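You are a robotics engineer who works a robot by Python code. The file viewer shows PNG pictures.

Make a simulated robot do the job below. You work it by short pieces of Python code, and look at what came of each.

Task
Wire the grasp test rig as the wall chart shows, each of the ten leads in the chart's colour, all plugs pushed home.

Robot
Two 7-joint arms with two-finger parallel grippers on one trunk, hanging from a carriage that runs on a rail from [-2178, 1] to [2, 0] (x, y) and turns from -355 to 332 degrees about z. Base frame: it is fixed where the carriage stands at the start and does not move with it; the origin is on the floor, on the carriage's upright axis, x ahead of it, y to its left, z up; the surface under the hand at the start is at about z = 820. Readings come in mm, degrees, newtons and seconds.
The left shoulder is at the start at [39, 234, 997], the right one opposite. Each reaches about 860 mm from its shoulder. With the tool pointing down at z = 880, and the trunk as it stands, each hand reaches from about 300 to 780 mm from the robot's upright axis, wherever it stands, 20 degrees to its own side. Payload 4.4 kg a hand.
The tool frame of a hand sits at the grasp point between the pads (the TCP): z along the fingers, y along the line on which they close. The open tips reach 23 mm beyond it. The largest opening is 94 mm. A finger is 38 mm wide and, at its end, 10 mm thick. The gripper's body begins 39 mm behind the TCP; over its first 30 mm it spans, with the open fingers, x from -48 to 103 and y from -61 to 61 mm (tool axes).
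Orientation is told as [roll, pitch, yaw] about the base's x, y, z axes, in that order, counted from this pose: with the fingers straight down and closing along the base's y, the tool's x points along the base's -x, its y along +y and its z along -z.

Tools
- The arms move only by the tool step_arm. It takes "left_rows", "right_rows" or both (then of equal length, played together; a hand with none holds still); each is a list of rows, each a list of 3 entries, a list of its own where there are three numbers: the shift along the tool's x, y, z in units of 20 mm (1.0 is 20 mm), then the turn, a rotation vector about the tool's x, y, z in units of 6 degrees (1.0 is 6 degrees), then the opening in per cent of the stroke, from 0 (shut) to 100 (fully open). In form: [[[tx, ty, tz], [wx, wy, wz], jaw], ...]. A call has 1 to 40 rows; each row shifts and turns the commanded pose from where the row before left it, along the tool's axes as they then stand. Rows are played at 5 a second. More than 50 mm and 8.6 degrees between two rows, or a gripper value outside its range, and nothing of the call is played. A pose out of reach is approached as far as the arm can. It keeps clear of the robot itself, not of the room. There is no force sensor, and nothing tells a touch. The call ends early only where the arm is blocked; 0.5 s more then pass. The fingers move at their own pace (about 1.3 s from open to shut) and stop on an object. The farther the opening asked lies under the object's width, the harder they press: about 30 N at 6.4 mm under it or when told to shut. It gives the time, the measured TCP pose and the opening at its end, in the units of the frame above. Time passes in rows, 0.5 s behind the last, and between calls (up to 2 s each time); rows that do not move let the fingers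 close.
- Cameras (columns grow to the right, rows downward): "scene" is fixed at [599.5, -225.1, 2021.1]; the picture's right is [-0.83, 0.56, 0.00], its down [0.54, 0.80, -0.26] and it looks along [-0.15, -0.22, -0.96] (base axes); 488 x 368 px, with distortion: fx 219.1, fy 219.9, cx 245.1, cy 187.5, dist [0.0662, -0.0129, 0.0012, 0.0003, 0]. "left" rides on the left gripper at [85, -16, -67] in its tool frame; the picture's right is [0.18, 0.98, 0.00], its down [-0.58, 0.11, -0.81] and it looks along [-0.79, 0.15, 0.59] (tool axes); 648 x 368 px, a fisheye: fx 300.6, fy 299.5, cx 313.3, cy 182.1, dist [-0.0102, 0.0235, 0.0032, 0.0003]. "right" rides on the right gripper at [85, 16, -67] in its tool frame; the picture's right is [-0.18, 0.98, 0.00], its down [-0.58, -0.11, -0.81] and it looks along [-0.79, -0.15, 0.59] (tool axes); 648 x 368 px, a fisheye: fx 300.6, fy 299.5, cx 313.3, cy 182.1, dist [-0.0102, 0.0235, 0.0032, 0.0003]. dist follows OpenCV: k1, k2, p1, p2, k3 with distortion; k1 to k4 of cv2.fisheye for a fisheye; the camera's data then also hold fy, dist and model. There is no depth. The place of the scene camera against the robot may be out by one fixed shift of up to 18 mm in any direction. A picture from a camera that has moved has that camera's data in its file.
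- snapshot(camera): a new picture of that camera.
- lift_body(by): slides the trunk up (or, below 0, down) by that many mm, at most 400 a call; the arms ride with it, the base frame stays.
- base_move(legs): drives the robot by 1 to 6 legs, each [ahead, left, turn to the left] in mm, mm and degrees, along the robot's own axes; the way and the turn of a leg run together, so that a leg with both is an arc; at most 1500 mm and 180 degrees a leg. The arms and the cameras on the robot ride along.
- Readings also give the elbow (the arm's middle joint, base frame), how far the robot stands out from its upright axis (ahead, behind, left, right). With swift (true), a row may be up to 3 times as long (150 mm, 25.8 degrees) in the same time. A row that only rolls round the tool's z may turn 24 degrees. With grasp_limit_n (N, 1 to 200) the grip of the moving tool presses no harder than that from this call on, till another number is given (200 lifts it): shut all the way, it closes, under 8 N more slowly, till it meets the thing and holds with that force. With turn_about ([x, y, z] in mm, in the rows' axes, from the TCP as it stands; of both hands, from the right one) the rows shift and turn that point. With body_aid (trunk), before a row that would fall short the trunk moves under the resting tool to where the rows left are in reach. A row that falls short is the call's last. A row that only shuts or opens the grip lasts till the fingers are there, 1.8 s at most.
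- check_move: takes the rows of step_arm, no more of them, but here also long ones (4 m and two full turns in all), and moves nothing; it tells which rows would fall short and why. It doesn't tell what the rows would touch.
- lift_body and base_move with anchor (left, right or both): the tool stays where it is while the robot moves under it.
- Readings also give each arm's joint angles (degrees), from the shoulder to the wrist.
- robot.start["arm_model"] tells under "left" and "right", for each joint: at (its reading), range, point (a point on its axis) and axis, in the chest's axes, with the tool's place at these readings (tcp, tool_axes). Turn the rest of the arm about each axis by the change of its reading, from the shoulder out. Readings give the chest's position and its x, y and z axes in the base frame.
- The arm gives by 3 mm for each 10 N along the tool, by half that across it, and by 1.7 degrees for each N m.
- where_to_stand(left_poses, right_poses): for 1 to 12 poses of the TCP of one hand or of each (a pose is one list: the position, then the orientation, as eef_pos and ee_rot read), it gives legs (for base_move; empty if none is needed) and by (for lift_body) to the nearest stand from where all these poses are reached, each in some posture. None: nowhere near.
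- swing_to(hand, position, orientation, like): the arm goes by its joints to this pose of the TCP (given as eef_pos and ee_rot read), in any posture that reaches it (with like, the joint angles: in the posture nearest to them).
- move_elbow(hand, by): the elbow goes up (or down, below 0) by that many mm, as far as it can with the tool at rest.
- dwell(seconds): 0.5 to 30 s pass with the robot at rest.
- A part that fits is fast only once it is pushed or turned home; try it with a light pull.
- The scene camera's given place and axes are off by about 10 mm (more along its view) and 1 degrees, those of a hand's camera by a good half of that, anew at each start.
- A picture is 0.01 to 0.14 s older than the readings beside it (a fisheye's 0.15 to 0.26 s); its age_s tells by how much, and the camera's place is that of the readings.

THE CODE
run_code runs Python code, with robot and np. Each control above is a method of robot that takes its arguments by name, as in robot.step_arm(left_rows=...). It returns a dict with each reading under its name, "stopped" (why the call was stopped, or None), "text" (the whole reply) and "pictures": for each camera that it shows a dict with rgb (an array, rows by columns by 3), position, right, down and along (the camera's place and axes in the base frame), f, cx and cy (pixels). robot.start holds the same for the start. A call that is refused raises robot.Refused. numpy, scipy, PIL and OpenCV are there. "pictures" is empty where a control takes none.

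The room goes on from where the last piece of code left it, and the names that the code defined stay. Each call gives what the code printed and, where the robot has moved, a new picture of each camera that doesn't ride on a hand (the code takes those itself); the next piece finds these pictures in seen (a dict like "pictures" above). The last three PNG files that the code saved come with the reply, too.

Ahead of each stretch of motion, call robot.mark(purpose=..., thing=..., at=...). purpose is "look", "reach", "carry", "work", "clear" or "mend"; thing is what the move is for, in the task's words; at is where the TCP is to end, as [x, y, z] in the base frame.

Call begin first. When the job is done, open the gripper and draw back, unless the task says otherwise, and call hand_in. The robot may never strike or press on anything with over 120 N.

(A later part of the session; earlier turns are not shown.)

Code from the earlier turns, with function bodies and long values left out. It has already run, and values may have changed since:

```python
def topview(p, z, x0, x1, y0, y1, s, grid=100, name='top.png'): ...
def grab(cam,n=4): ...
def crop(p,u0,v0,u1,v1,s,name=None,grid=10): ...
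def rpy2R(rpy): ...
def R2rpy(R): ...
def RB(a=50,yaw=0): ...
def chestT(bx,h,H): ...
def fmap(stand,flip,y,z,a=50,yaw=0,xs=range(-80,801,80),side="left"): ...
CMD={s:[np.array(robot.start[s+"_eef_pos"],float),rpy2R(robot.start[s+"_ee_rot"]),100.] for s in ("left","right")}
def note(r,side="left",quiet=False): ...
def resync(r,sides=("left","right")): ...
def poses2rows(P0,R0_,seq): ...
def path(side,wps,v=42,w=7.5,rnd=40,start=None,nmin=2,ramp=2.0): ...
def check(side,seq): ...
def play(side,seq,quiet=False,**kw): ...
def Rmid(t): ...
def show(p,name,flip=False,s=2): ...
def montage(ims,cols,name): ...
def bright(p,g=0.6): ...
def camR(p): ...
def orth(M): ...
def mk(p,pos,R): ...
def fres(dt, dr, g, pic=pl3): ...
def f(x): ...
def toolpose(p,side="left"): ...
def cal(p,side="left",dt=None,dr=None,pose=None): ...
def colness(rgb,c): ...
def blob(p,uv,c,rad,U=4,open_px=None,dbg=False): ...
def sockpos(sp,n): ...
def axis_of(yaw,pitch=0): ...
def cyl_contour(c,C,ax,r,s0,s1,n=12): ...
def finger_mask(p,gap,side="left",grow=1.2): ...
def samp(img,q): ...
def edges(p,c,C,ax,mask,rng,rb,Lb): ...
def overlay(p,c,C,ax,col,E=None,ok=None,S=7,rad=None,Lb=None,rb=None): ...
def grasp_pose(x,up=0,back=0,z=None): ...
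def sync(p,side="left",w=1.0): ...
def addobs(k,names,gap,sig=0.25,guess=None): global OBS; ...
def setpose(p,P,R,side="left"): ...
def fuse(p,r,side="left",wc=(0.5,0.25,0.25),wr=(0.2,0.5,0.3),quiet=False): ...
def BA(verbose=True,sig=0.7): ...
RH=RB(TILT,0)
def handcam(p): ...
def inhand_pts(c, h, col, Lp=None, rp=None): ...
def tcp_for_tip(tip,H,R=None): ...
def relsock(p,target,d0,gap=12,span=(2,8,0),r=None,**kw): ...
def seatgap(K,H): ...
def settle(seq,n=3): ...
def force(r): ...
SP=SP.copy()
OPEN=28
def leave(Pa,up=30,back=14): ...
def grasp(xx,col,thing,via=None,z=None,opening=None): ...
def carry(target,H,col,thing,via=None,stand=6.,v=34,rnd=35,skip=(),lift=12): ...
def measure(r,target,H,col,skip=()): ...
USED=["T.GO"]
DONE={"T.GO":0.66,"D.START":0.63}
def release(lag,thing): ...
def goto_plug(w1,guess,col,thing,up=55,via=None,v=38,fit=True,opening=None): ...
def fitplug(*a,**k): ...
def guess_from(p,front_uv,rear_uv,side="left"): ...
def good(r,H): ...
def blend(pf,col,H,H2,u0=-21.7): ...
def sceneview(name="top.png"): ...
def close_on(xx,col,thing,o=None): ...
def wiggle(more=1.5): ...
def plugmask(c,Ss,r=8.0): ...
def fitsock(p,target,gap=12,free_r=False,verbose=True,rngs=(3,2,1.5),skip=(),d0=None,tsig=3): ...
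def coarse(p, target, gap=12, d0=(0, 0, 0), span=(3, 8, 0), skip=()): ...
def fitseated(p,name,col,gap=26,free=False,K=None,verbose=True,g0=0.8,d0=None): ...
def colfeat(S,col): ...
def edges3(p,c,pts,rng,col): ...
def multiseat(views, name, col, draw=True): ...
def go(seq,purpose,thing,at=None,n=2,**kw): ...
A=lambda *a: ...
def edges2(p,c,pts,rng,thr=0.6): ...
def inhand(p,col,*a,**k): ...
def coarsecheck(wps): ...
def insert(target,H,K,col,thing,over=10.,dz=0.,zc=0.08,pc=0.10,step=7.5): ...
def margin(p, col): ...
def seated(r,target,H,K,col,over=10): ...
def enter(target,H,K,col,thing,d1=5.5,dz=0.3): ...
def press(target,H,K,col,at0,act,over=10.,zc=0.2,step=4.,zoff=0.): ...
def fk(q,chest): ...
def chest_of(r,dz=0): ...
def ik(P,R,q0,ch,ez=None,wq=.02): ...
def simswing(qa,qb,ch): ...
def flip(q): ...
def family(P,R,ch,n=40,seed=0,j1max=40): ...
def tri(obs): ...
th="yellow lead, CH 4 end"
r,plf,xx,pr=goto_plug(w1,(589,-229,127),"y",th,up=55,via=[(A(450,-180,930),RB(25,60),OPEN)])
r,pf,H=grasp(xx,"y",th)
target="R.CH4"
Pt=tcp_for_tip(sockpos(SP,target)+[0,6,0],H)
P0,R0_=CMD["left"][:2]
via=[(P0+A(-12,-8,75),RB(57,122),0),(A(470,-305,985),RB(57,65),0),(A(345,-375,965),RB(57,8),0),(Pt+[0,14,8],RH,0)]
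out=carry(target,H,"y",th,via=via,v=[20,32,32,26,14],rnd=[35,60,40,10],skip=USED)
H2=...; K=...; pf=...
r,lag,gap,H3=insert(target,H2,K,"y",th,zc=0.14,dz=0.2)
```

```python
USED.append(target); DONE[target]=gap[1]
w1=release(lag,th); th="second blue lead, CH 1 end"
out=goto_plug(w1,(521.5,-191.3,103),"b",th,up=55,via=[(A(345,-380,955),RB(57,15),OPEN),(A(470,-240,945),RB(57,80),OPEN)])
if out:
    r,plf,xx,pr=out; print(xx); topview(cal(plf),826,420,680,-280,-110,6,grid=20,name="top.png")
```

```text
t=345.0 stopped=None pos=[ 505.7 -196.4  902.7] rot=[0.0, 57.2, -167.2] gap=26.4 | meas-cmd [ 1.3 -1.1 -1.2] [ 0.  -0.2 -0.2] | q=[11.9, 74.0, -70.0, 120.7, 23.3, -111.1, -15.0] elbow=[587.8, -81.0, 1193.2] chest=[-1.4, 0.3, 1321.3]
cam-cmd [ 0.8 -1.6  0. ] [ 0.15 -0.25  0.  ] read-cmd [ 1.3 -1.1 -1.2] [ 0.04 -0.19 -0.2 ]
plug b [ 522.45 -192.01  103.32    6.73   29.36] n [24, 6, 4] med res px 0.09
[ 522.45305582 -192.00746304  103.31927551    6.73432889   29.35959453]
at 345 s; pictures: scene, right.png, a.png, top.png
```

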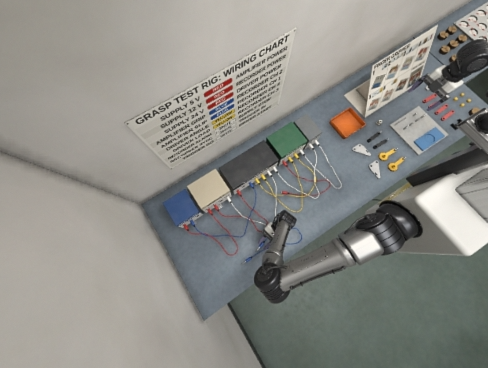

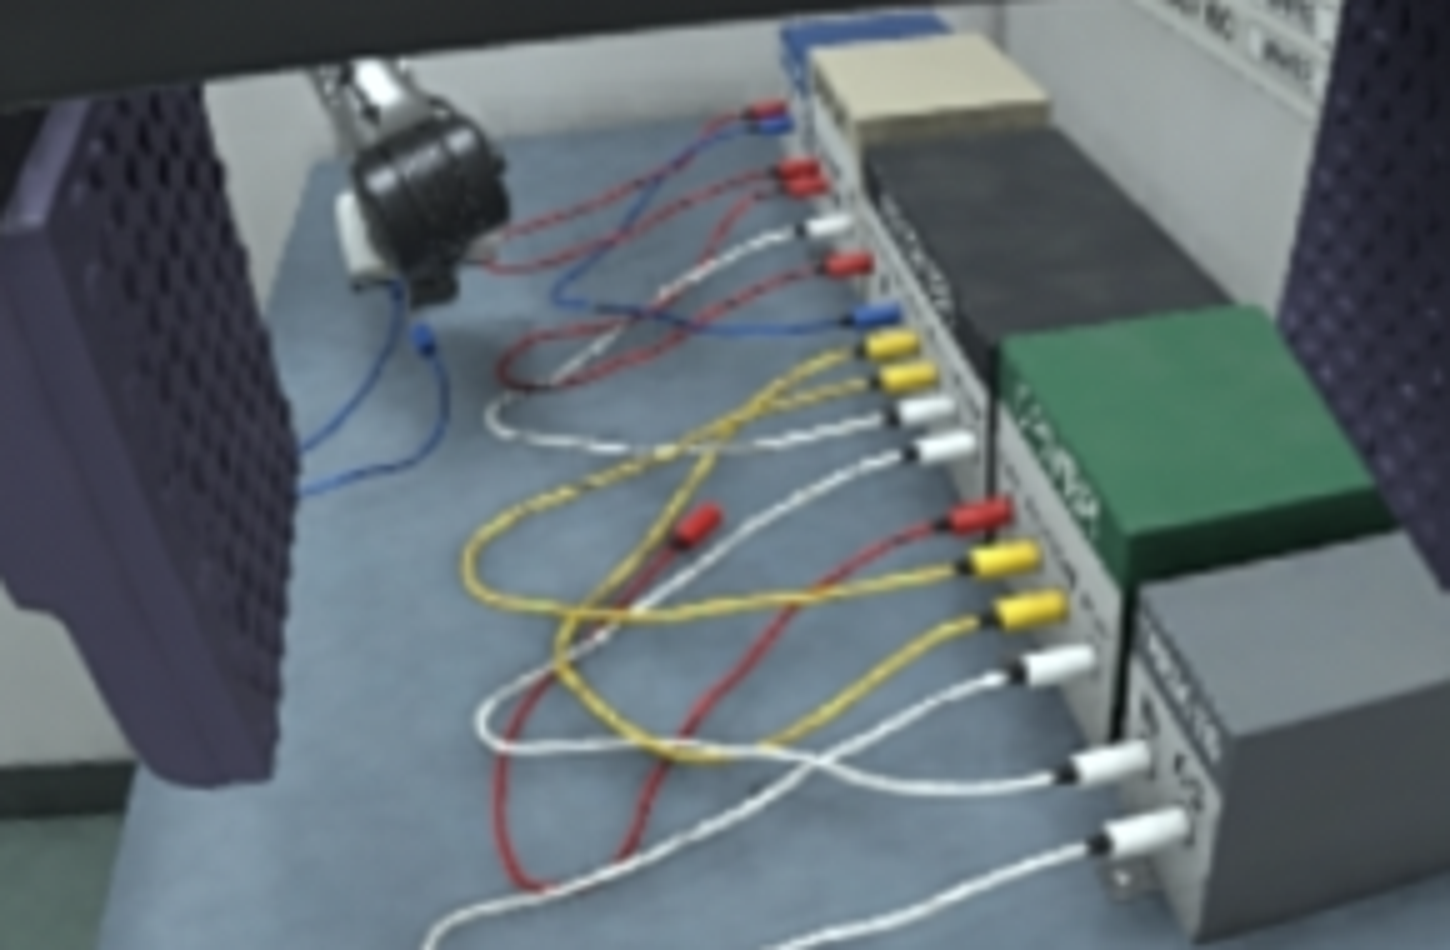

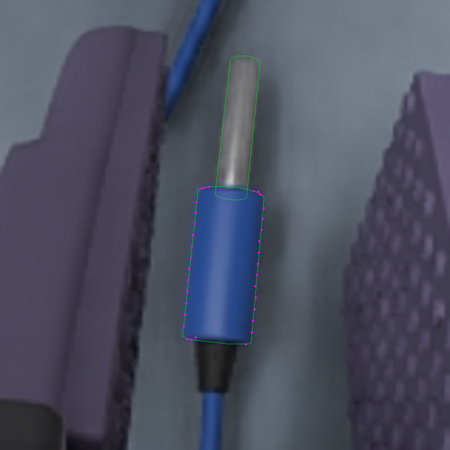

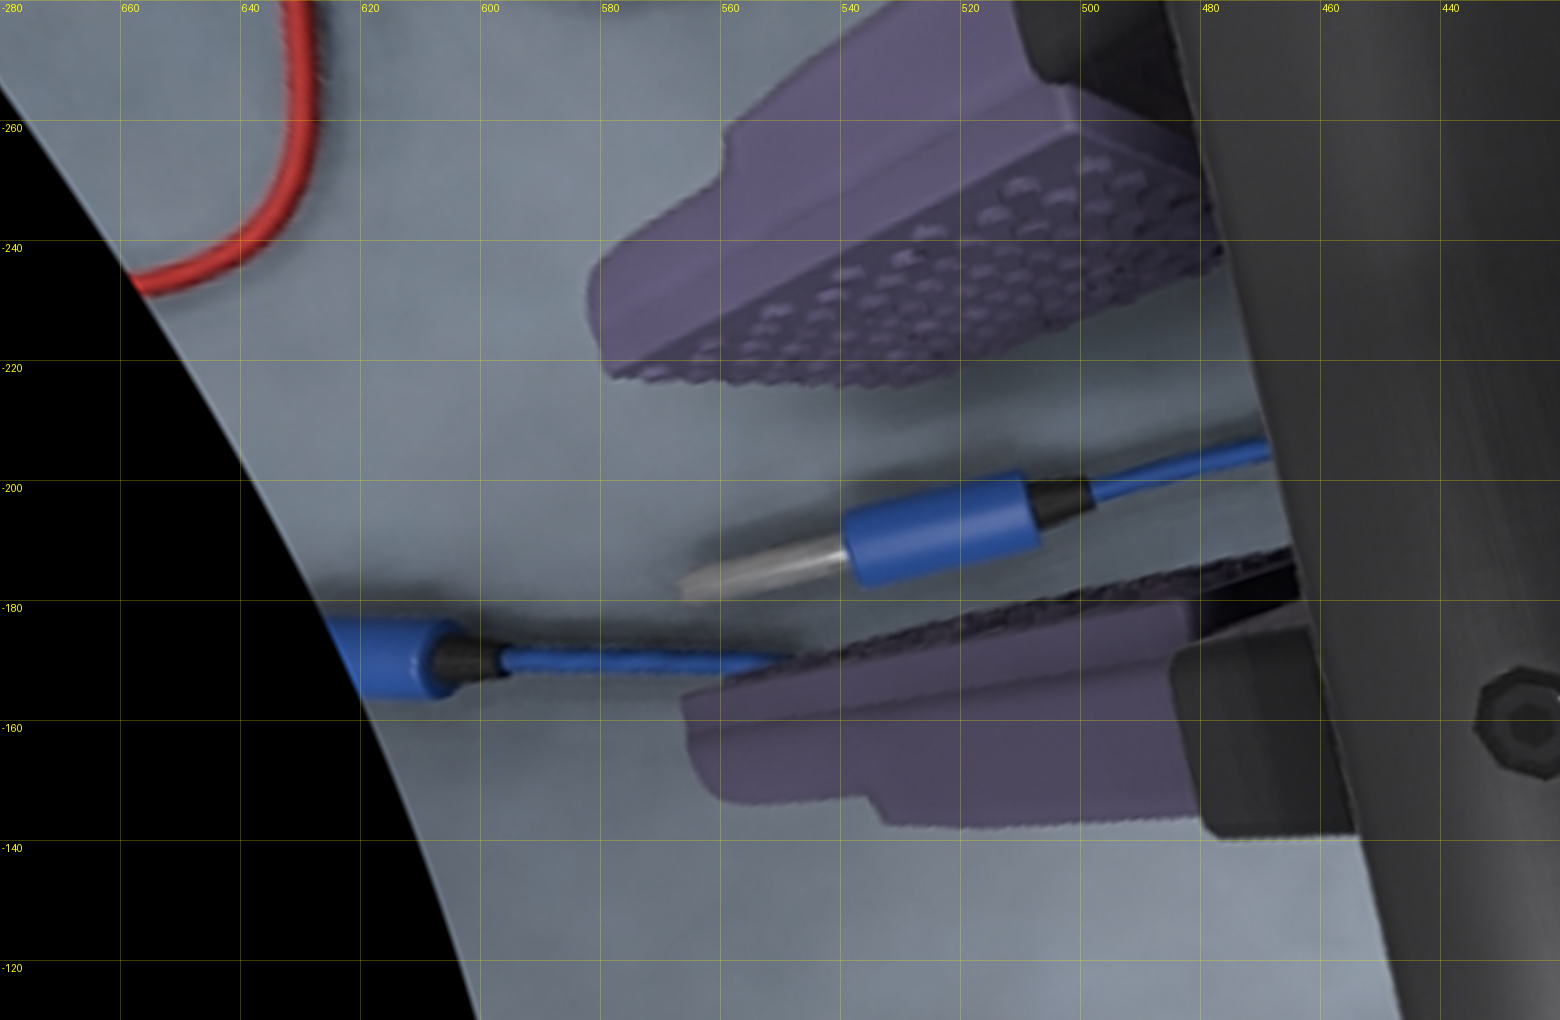

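```python
r,pf,H=grasp(xx,"b",th); print(good(r,H),r["left_finger_gap"],H["h"].round(2)); H["I"].save("a.png"); show(pf,"left.png")
```

```text
t=347.1 stopped=None pos=[ 504.3 -196.2  849.3] rot=[-0.2, 56.5, -166.8] gap=12.7 | meas-cmd [-1.  -0.1  0.4] [-0.   0.5  0. ] | q=[12.5, 68.4, -73.8, 111.5, 21.4, -106.3, -14.0] elbow=[571.0, -90.8, 1161.9] chest=[-1.3, 0.3, 1321.0]
cam-cmd [-0.8 -1.4  2. ] [-0.02  0.49  0.14] read-cmd [-1.  -0.1  0.4] [-0.01  0.51  0.05]
inhand [  0.48  33.33 -21.48   0.09  -0.  ] tip [  0.57 -63.08 -21.48] {'s': (8, -0.03), 'f': (6, -0.06), 'r': (6, -0.06), 'p': (24, -0.12), 't': (5, 0.34)}
True 12.7 [  0.48  33.33 -21.48   0.09  -0.    29.75   3.16]
at 347 s; pictures: scene, a.png, left.png
```

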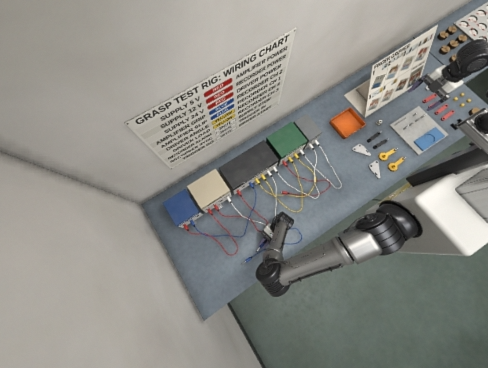

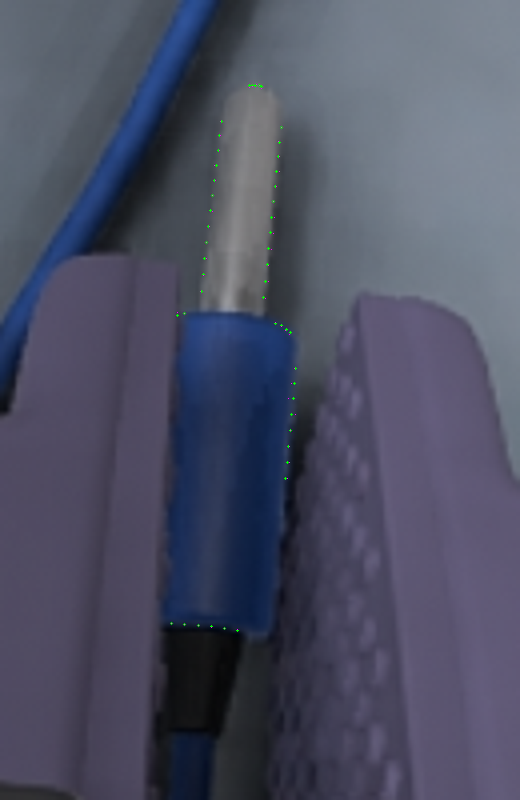

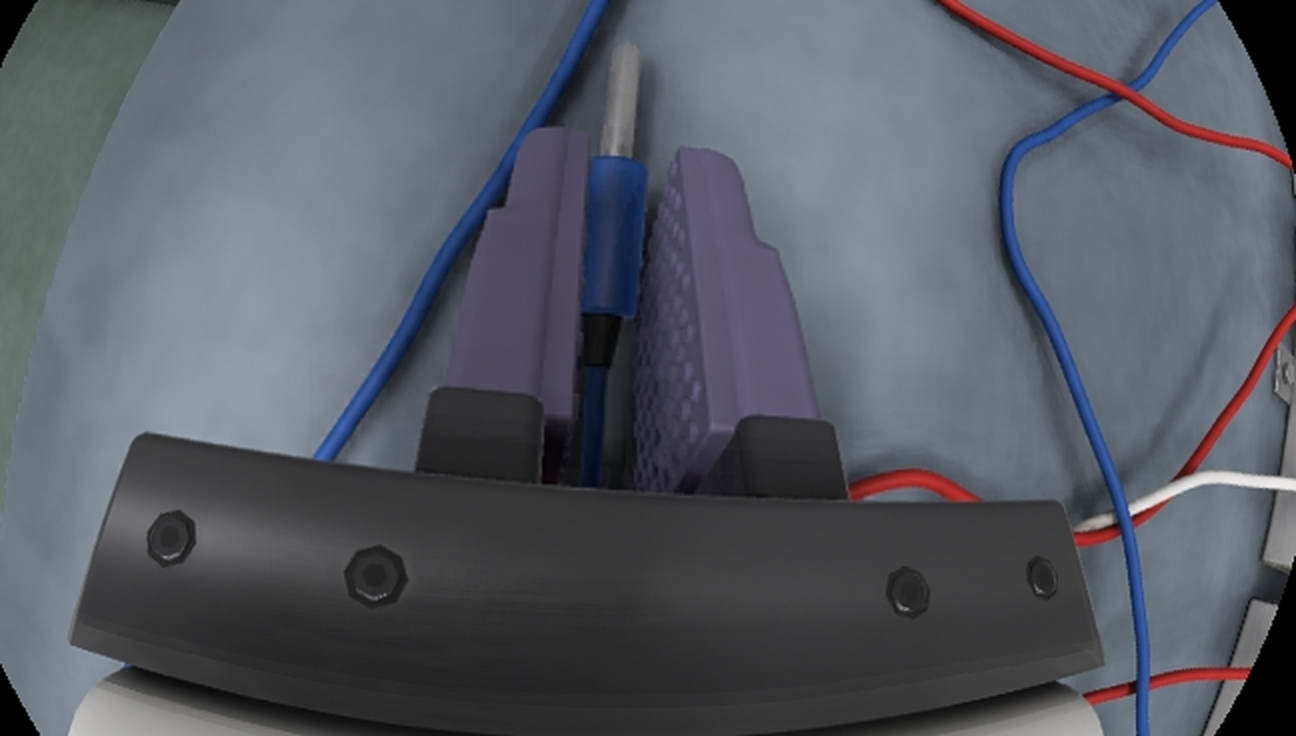

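```python
target="R.CH1"; H["tip"][0]=0.2; Pt=tcp_for_tip(sockpos(SP,target)+[0,6,0],H); P0,R0_=CMD["left"][:2]
via=[(P0+A(-4,-10,55),RB(57,92),0),(A(465,-300,935),RB(57,40),0),(A(436,-385,925),RB(57,3),0),(Pt+[0,14,6],RH,0)]
out=carry(target,H,"b",th,via=via,v=[20,30,30,24,14],rnd=[30,50,30,10],skip=USED)
if out:
    r,pf,H2,K=out; H2=blend(pf,"b",H,H2,u0=-21.7); sceneview()
```

```text
t=351.6 stopped=None pos=[ 431.8 -430.8  889.7] rot=[-0.4, 56.7, 89.7] gap=12.7 | meas-cmd [ 0.4  0.5 -2.1] [ 0.3 -0.2  0. ] | q=[29.0, 73.7, -81.2, 106.8, -33.1, -37.4, -64.9] elbow=[585.0, -117.3, 1205.6] chest=[-1.3, 0.2, 1321.8]
cam-cmd [-0.5  1.1 -0.8] [ 0.25 -0.19 -0.01] read-cmd [ 0.4  0.5 -2.1] [ 0.3  -0.22  0.03]
inhand [  0.51  33.63 -22.22   0.41  -0.  ] tip [  0.91 -63.38 -22.22] {'s': (8, 0.04), 'f': (6, 0.01), 'r': (6, 0.02), 'p': (14, -0.26), 't': (5, -0.13)}
sock R.CH1 [ 1.22 -1.08  0.24 -0.01  0.11 -0.04  9.05] sd [0.05 0.06 0.09] {'S.24V': 27, 'S.STOP': 6, 'R.POWER': 4, 'R.CH1': 17, 'R.CH2': 24, 'R.CH3': 24, 'R.CH4': 24} med 0.05
socket-tip [ 0.47 -7.27  1.93] S [ 432.81 -501.48  870.54]
inhand [  0.6   33.52 -21.8    0.34  -0.01] tip [  0.93 -63.27 -21.81] {'s': (8, 0.05), 'f': (6, 0.17), 'r': (6, 0.15), 'p': (14, -0.22), 't': (2, 0.15)}
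at 352 s; pictures: scene, a.png, top.png
```

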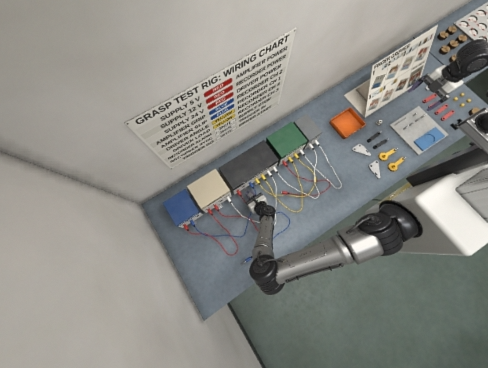

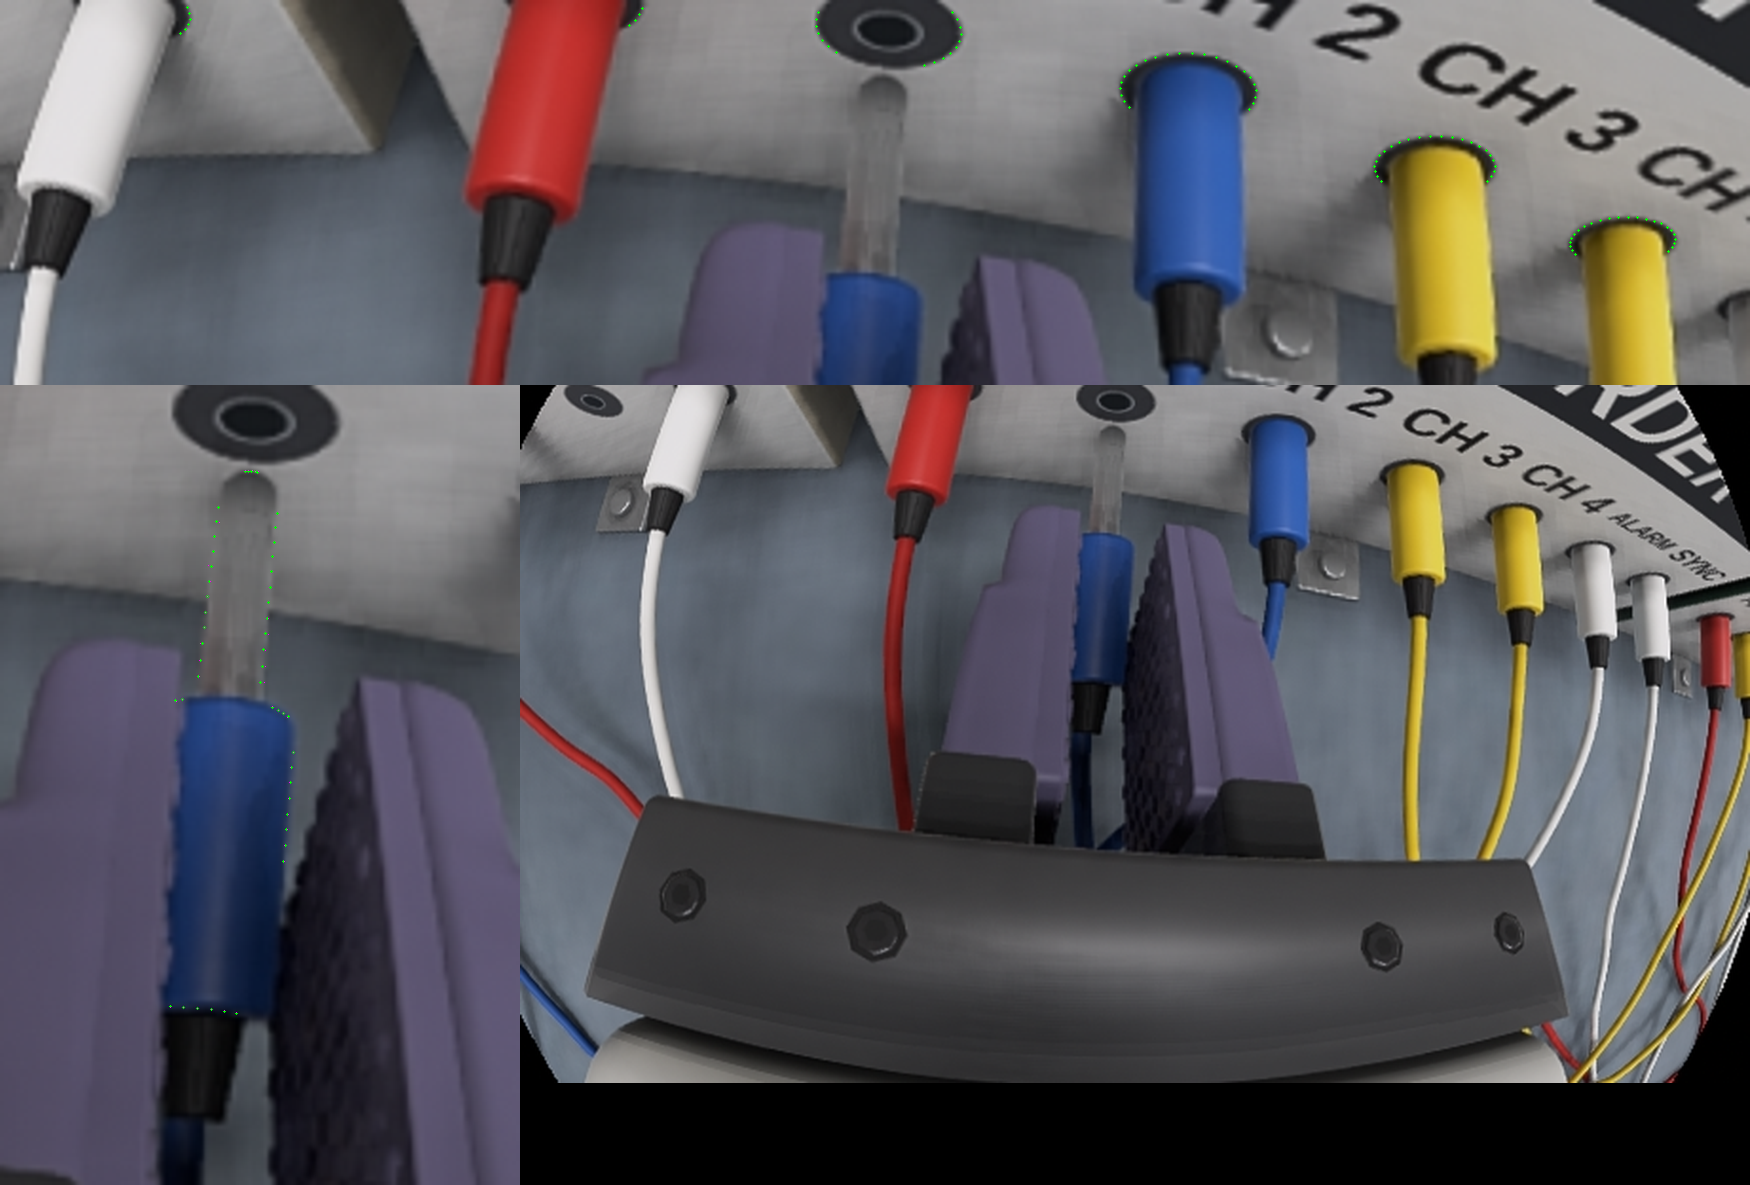

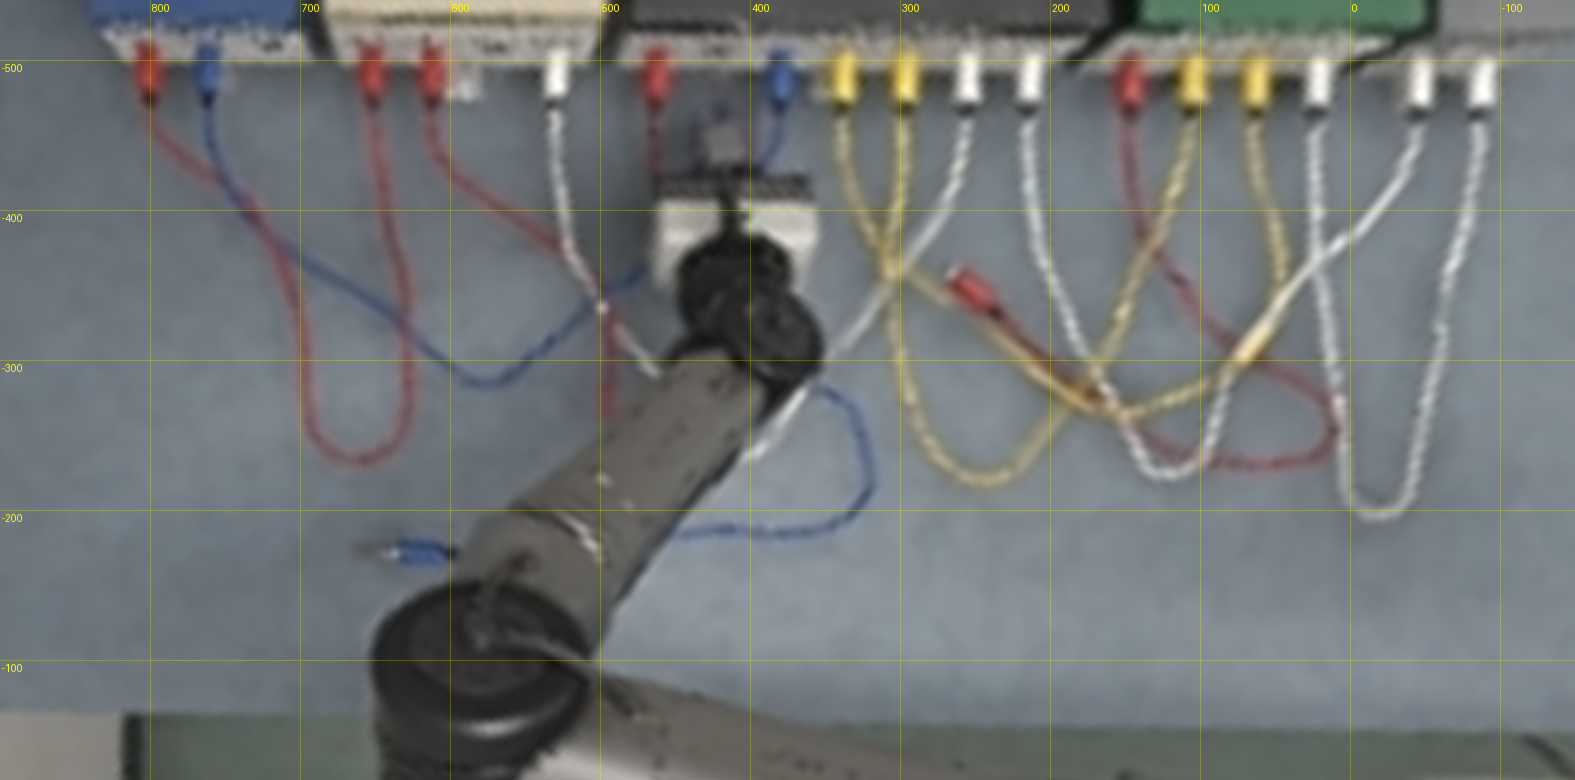

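```python
H2["tip"][0]=0.4
r,lag,gap,H3=insert(target,H2,K,"b",th,zc=0.14,dz=0.2)
```

```text
t=354.1 stopped=None pos=[ 432.8 -466.9  891.8] rot=[-0.4, 56.8, 89.6] gap=12.7 | meas-cmd [ 0.4 11.1 -2.2] [ 1.2 -0.2 -0.1] | q=[33.1, 70.6, -80.6, 102.0, -27.7, -33.9, -69.6] elbow=[573.8, -136.0, 1198.2] chest=[-1.3, 1.8, 1322.4]
sock R.CH1 [  0.76 -10.92   1.86  -0.     0.02   0.03   9.05] sd [0.08 0.05 0.12] {'S.STOP': 24, 'R.POWER': 24, 'R.CH1': 12, 'R.CH2': 19, 'R.CH3': 25, 'R.CH4': 24} med 0.06
inhand [  0.32  33.12 -21.85   0.24] front edge, ring margin px [78.2  2.8]
trunk [ 0.143 -0.001  0.011] hand minus command [ 0.46  9.84 -1.61] FACE minus socket [ 0.49  0.31 -0.16]
hand z moved -0.21
at 354 s; pictures: scene, a.png
```

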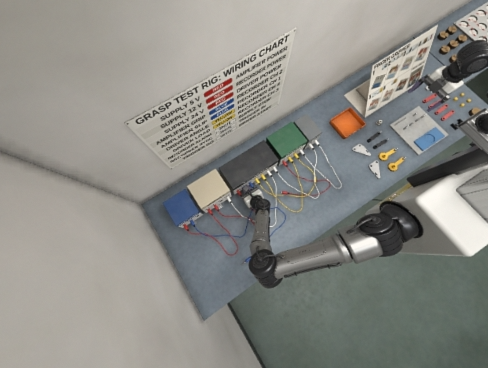

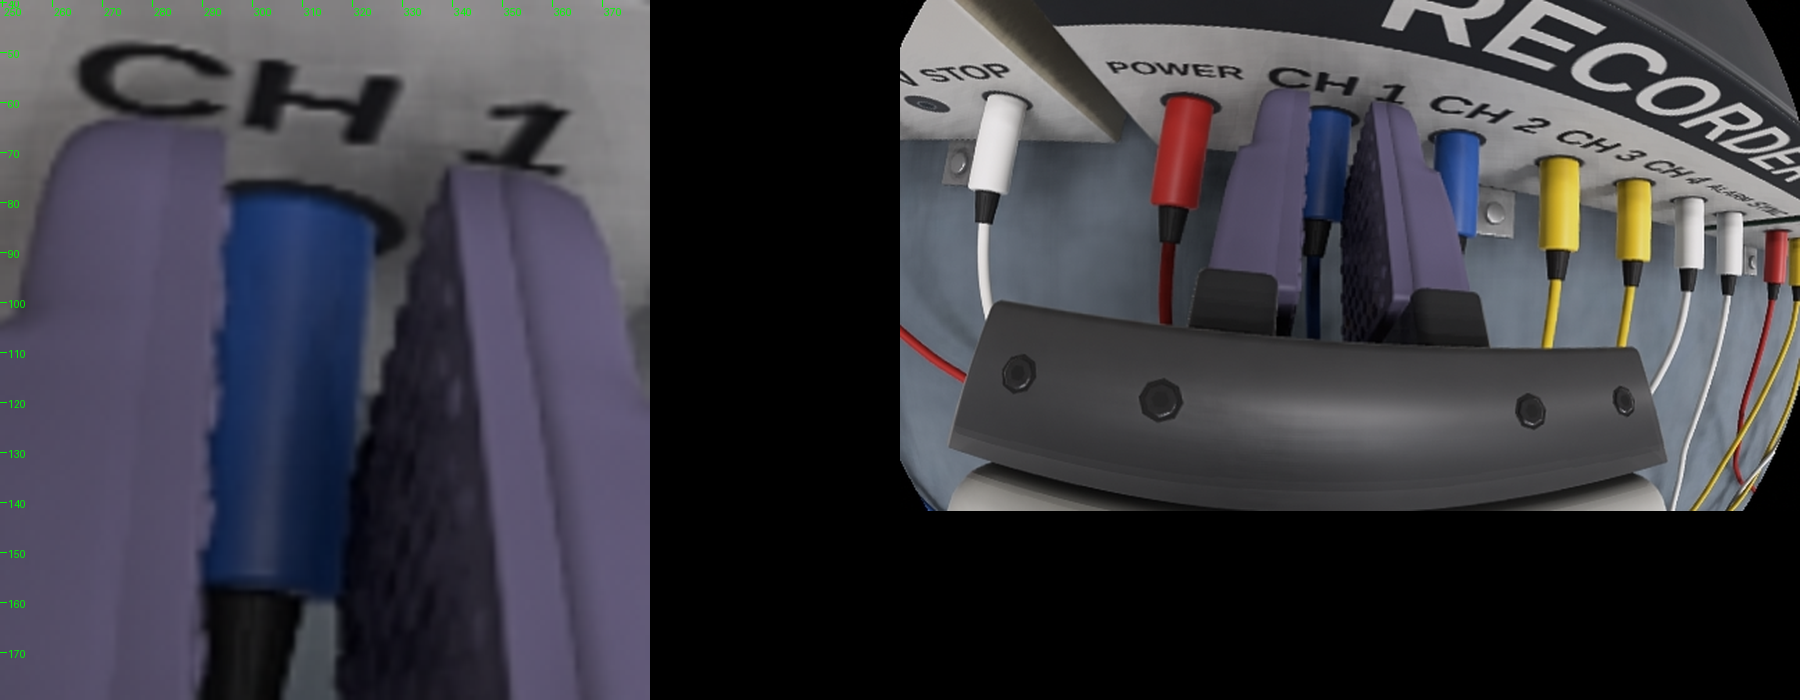

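```python
USED.append(target); DONE[target]=gap[1]
w1=release(lag,th); th="second blue lead, SLIP end"
out=goto_plug(w1,(622.5,-170,90),"b",th,up=55,via=[(A(460,-380,950),RB(57,12),OPEN),(A(570,-220,935),RB(57,72),OPEN)])
if out:
    r,plf,xx,pr=out; print(xx); topview(cal(plf),826,520,780,-260,-90,6,grid=20,name="top.png")
```

```text
t=359.1 stopped=None pos=[ 603.9 -169.9  905.4] rot=[0.3, 56.8, 179.9] gap=26.4 | meas-cmd [-1.   0.1  1.5] [-0.2  0.2 -0.4] | q=[14.5, 86.6, -83.5, 116.4, 11.0, -88.4, -18.0] elbow=[606.3, -63.1, 1271.3] chest=[-0.1, -0.2, 1322.3]
cam-cmd [-0.8  0.5  1. ] [-0.26  0.16 -0.25] read-cmd [-1.   0.1  1.5] [-0.16  0.2  -0.35]
plug b [ 621.12 -172.37   92.9     6.69   29.21] n [24, 6, 6] med res px 0.11
[ 621.11986395 -172.36955763   92.90100053    6.69052321   29.20501842]
at 359 s; pictures: scene, right.png, a.png, top.png
```

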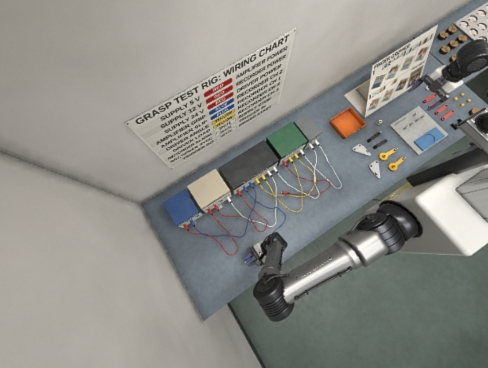

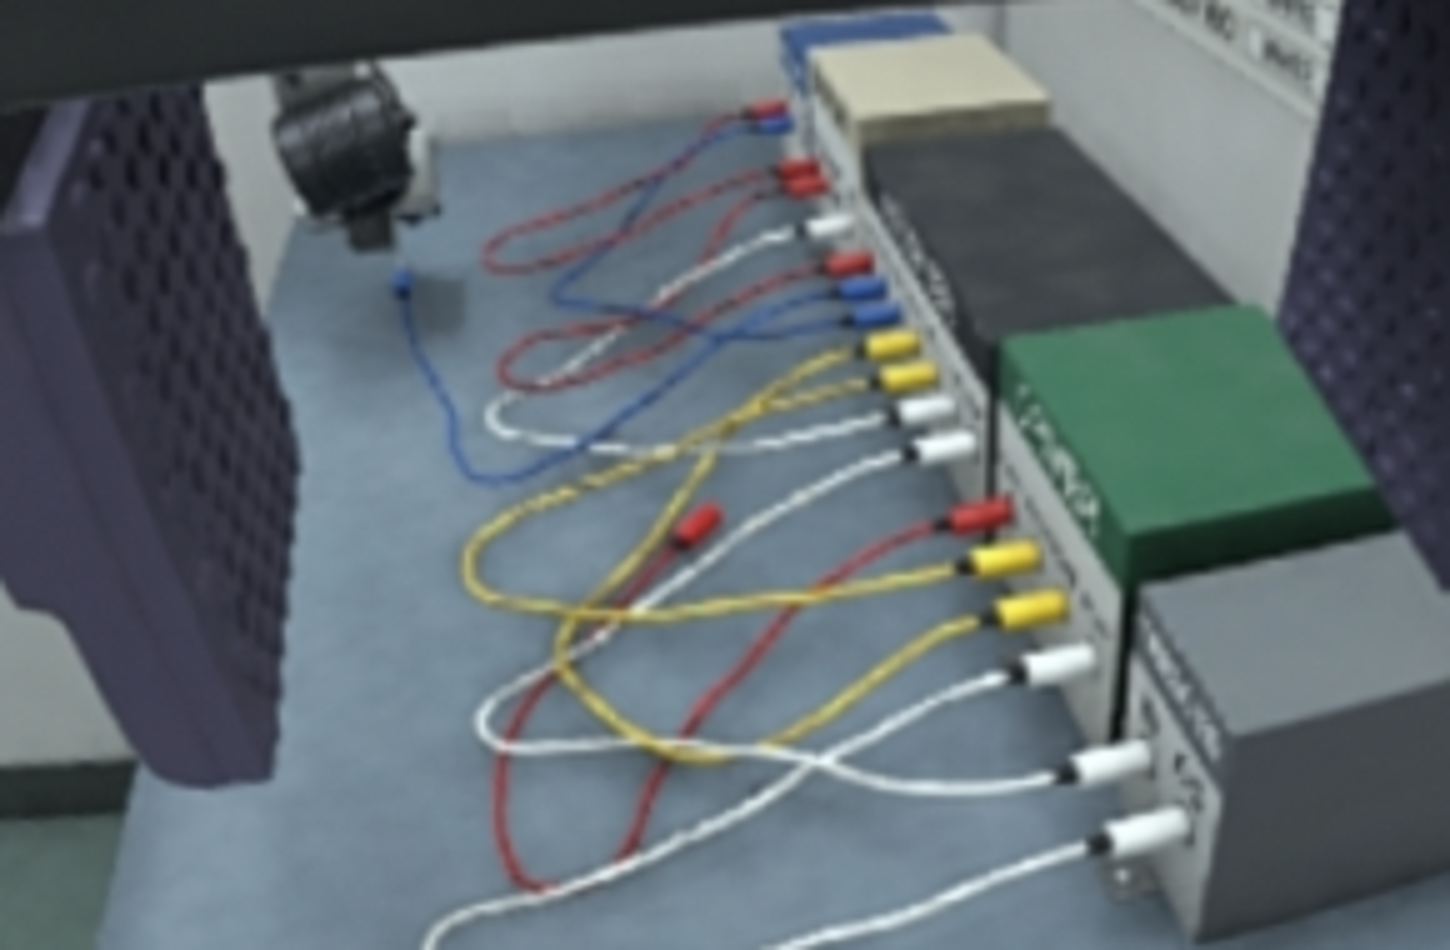

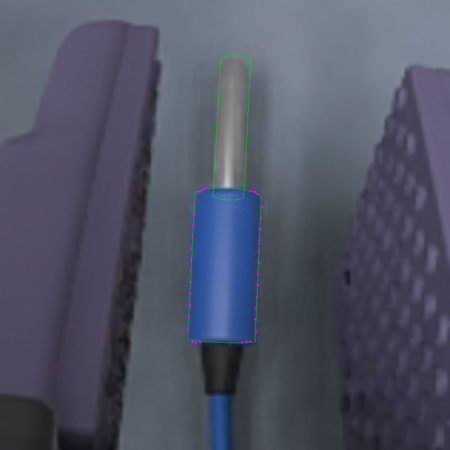

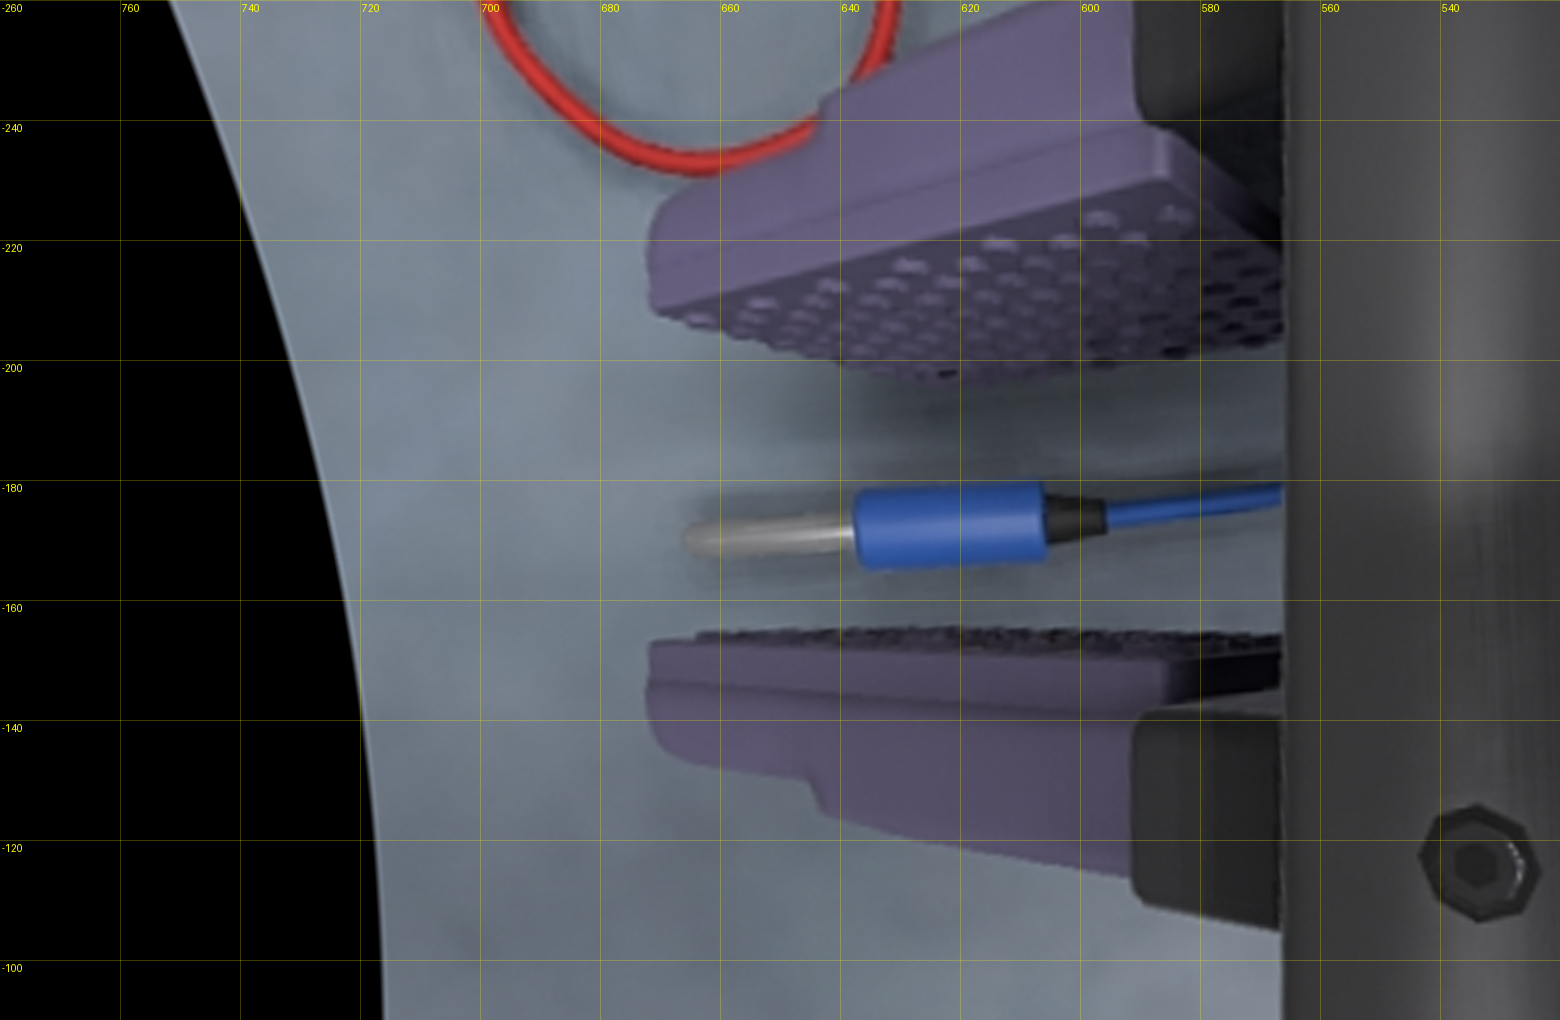

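```python
r,pf,H=grasp(xx,"b",th); print(good(r,H),r["left_finger_gap"],H["h"].round(2))
if good(r,H):
    target="A.SLIP"; H["tip"][0]=0.3; Pt=tcp_for_tip(sockpos(SP,target)+[0,6,0],H); P0,R0_=CMD["left"][:2]
    via=[(P0+A(14,-6,75),RB(57,86),0),(A(690,-270,985),RB(57,45),0),(A(720,-375,950),RB(57,5),0),(Pt+[0,14,7],RH,0)]
    out=carry(target,H,"b",th,via=via,v=[22,30,30,24,14],rnd=[35,50,35,10],skip=USED)
    if out:
        r,pf,H2,K=out; H2=blend(pf,"b",H,H2,u0=-21.7); sceneview()
else:
    H["I"].save("a.png"); show(pf,"left.png")
```

```text
t=361.3 stopped=None pos=[ 604.1 -172.2  848.4] rot=[-0.1, 57.1, -177.1] gap=12.5 | meas-cmd [ 0.6  1.1 -0.5] [ 0.1 -0.1  0.1] | q=[17.5, 78.4, -87.7, 106.2, 13.1, -87.4, -15.9] elbow=[594.1, -80.4, 1221.1] chest=[-0.1, -0.3, 1322.2]
cam-cmd [-0.4  0.1 -0.7] [-0.01 -0.08  0.12] read-cmd [ 0.6  1.1 -0.5] [ 0.06 -0.1   0.08]
inhand [  0.01  32.32 -20.99  -0.35  -0.  ] tip [ -0.33 -62.07 -20.99] {'s': (8, -0.06), 'f': (6, -0.04), 'r': (6, -0.04), 'p': (24, -0.05), 't': (5, 0.27)}
True 12.5 [  0.01  32.32 -20.99  -0.35  -0.    29.75   3.15]
t=366.1 stopped=None pos=[ 722.7 -432.3  889.5] rot=[-0.1, 56.6, 90.1] gap=12.5 | meas-cmd [ 1.4  0.  -1.8] [ 0.4 -0.1  0.2] | q=[31.4, 74.9, -82.8, 55.7, -135.2, -26.3, 46.8] elbow=[586.2, -111.7, 1214.3] chest=[-0.2, -0.3, 1322.2]
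cam-cmd [-1.   0.7 -0.7] [ 0.42 -0.01  0.11] read-cmd [ 1.4  0.  -1.8] [ 0.4  -0.05  0.18]
inhand [  0.43  32.51 -20.77  -0.4    0.  ] tip [  0.05 -62.26 -20.77] {'s': (8, 0.05), 'f': (5, 0.03), 'r': (5, 0.01), 'p': (14, -0.3), 't': (5, -0.32)}
sock A.SLIP [-0.27 -0.34  0.26 -0.02  0.12 -0.02  9.05] sd [0.05 0.12 0.16] {'A.POWER': 6, 'A.GRIP': 6, 'A.SLIP': 21, 'S.5V': 24, 'S.12V': 24, 'S.24V': 36} med 0.05
socket-tip [-0.23 -6.45  1.03] S [ 721.32 -500.74  870.56]
inhand [  0.35  32.61 -21.15  -0.32   0.01] tip [  0.04 -62.36 -21.14] {'s': (8, 0.08), 'f': (5, -0.07), 'r': (5, -0.12), 'p': (13, -0.35), 't': (5, -0.6)}
at 366 s; pictures: scene, a.png, top.png
```

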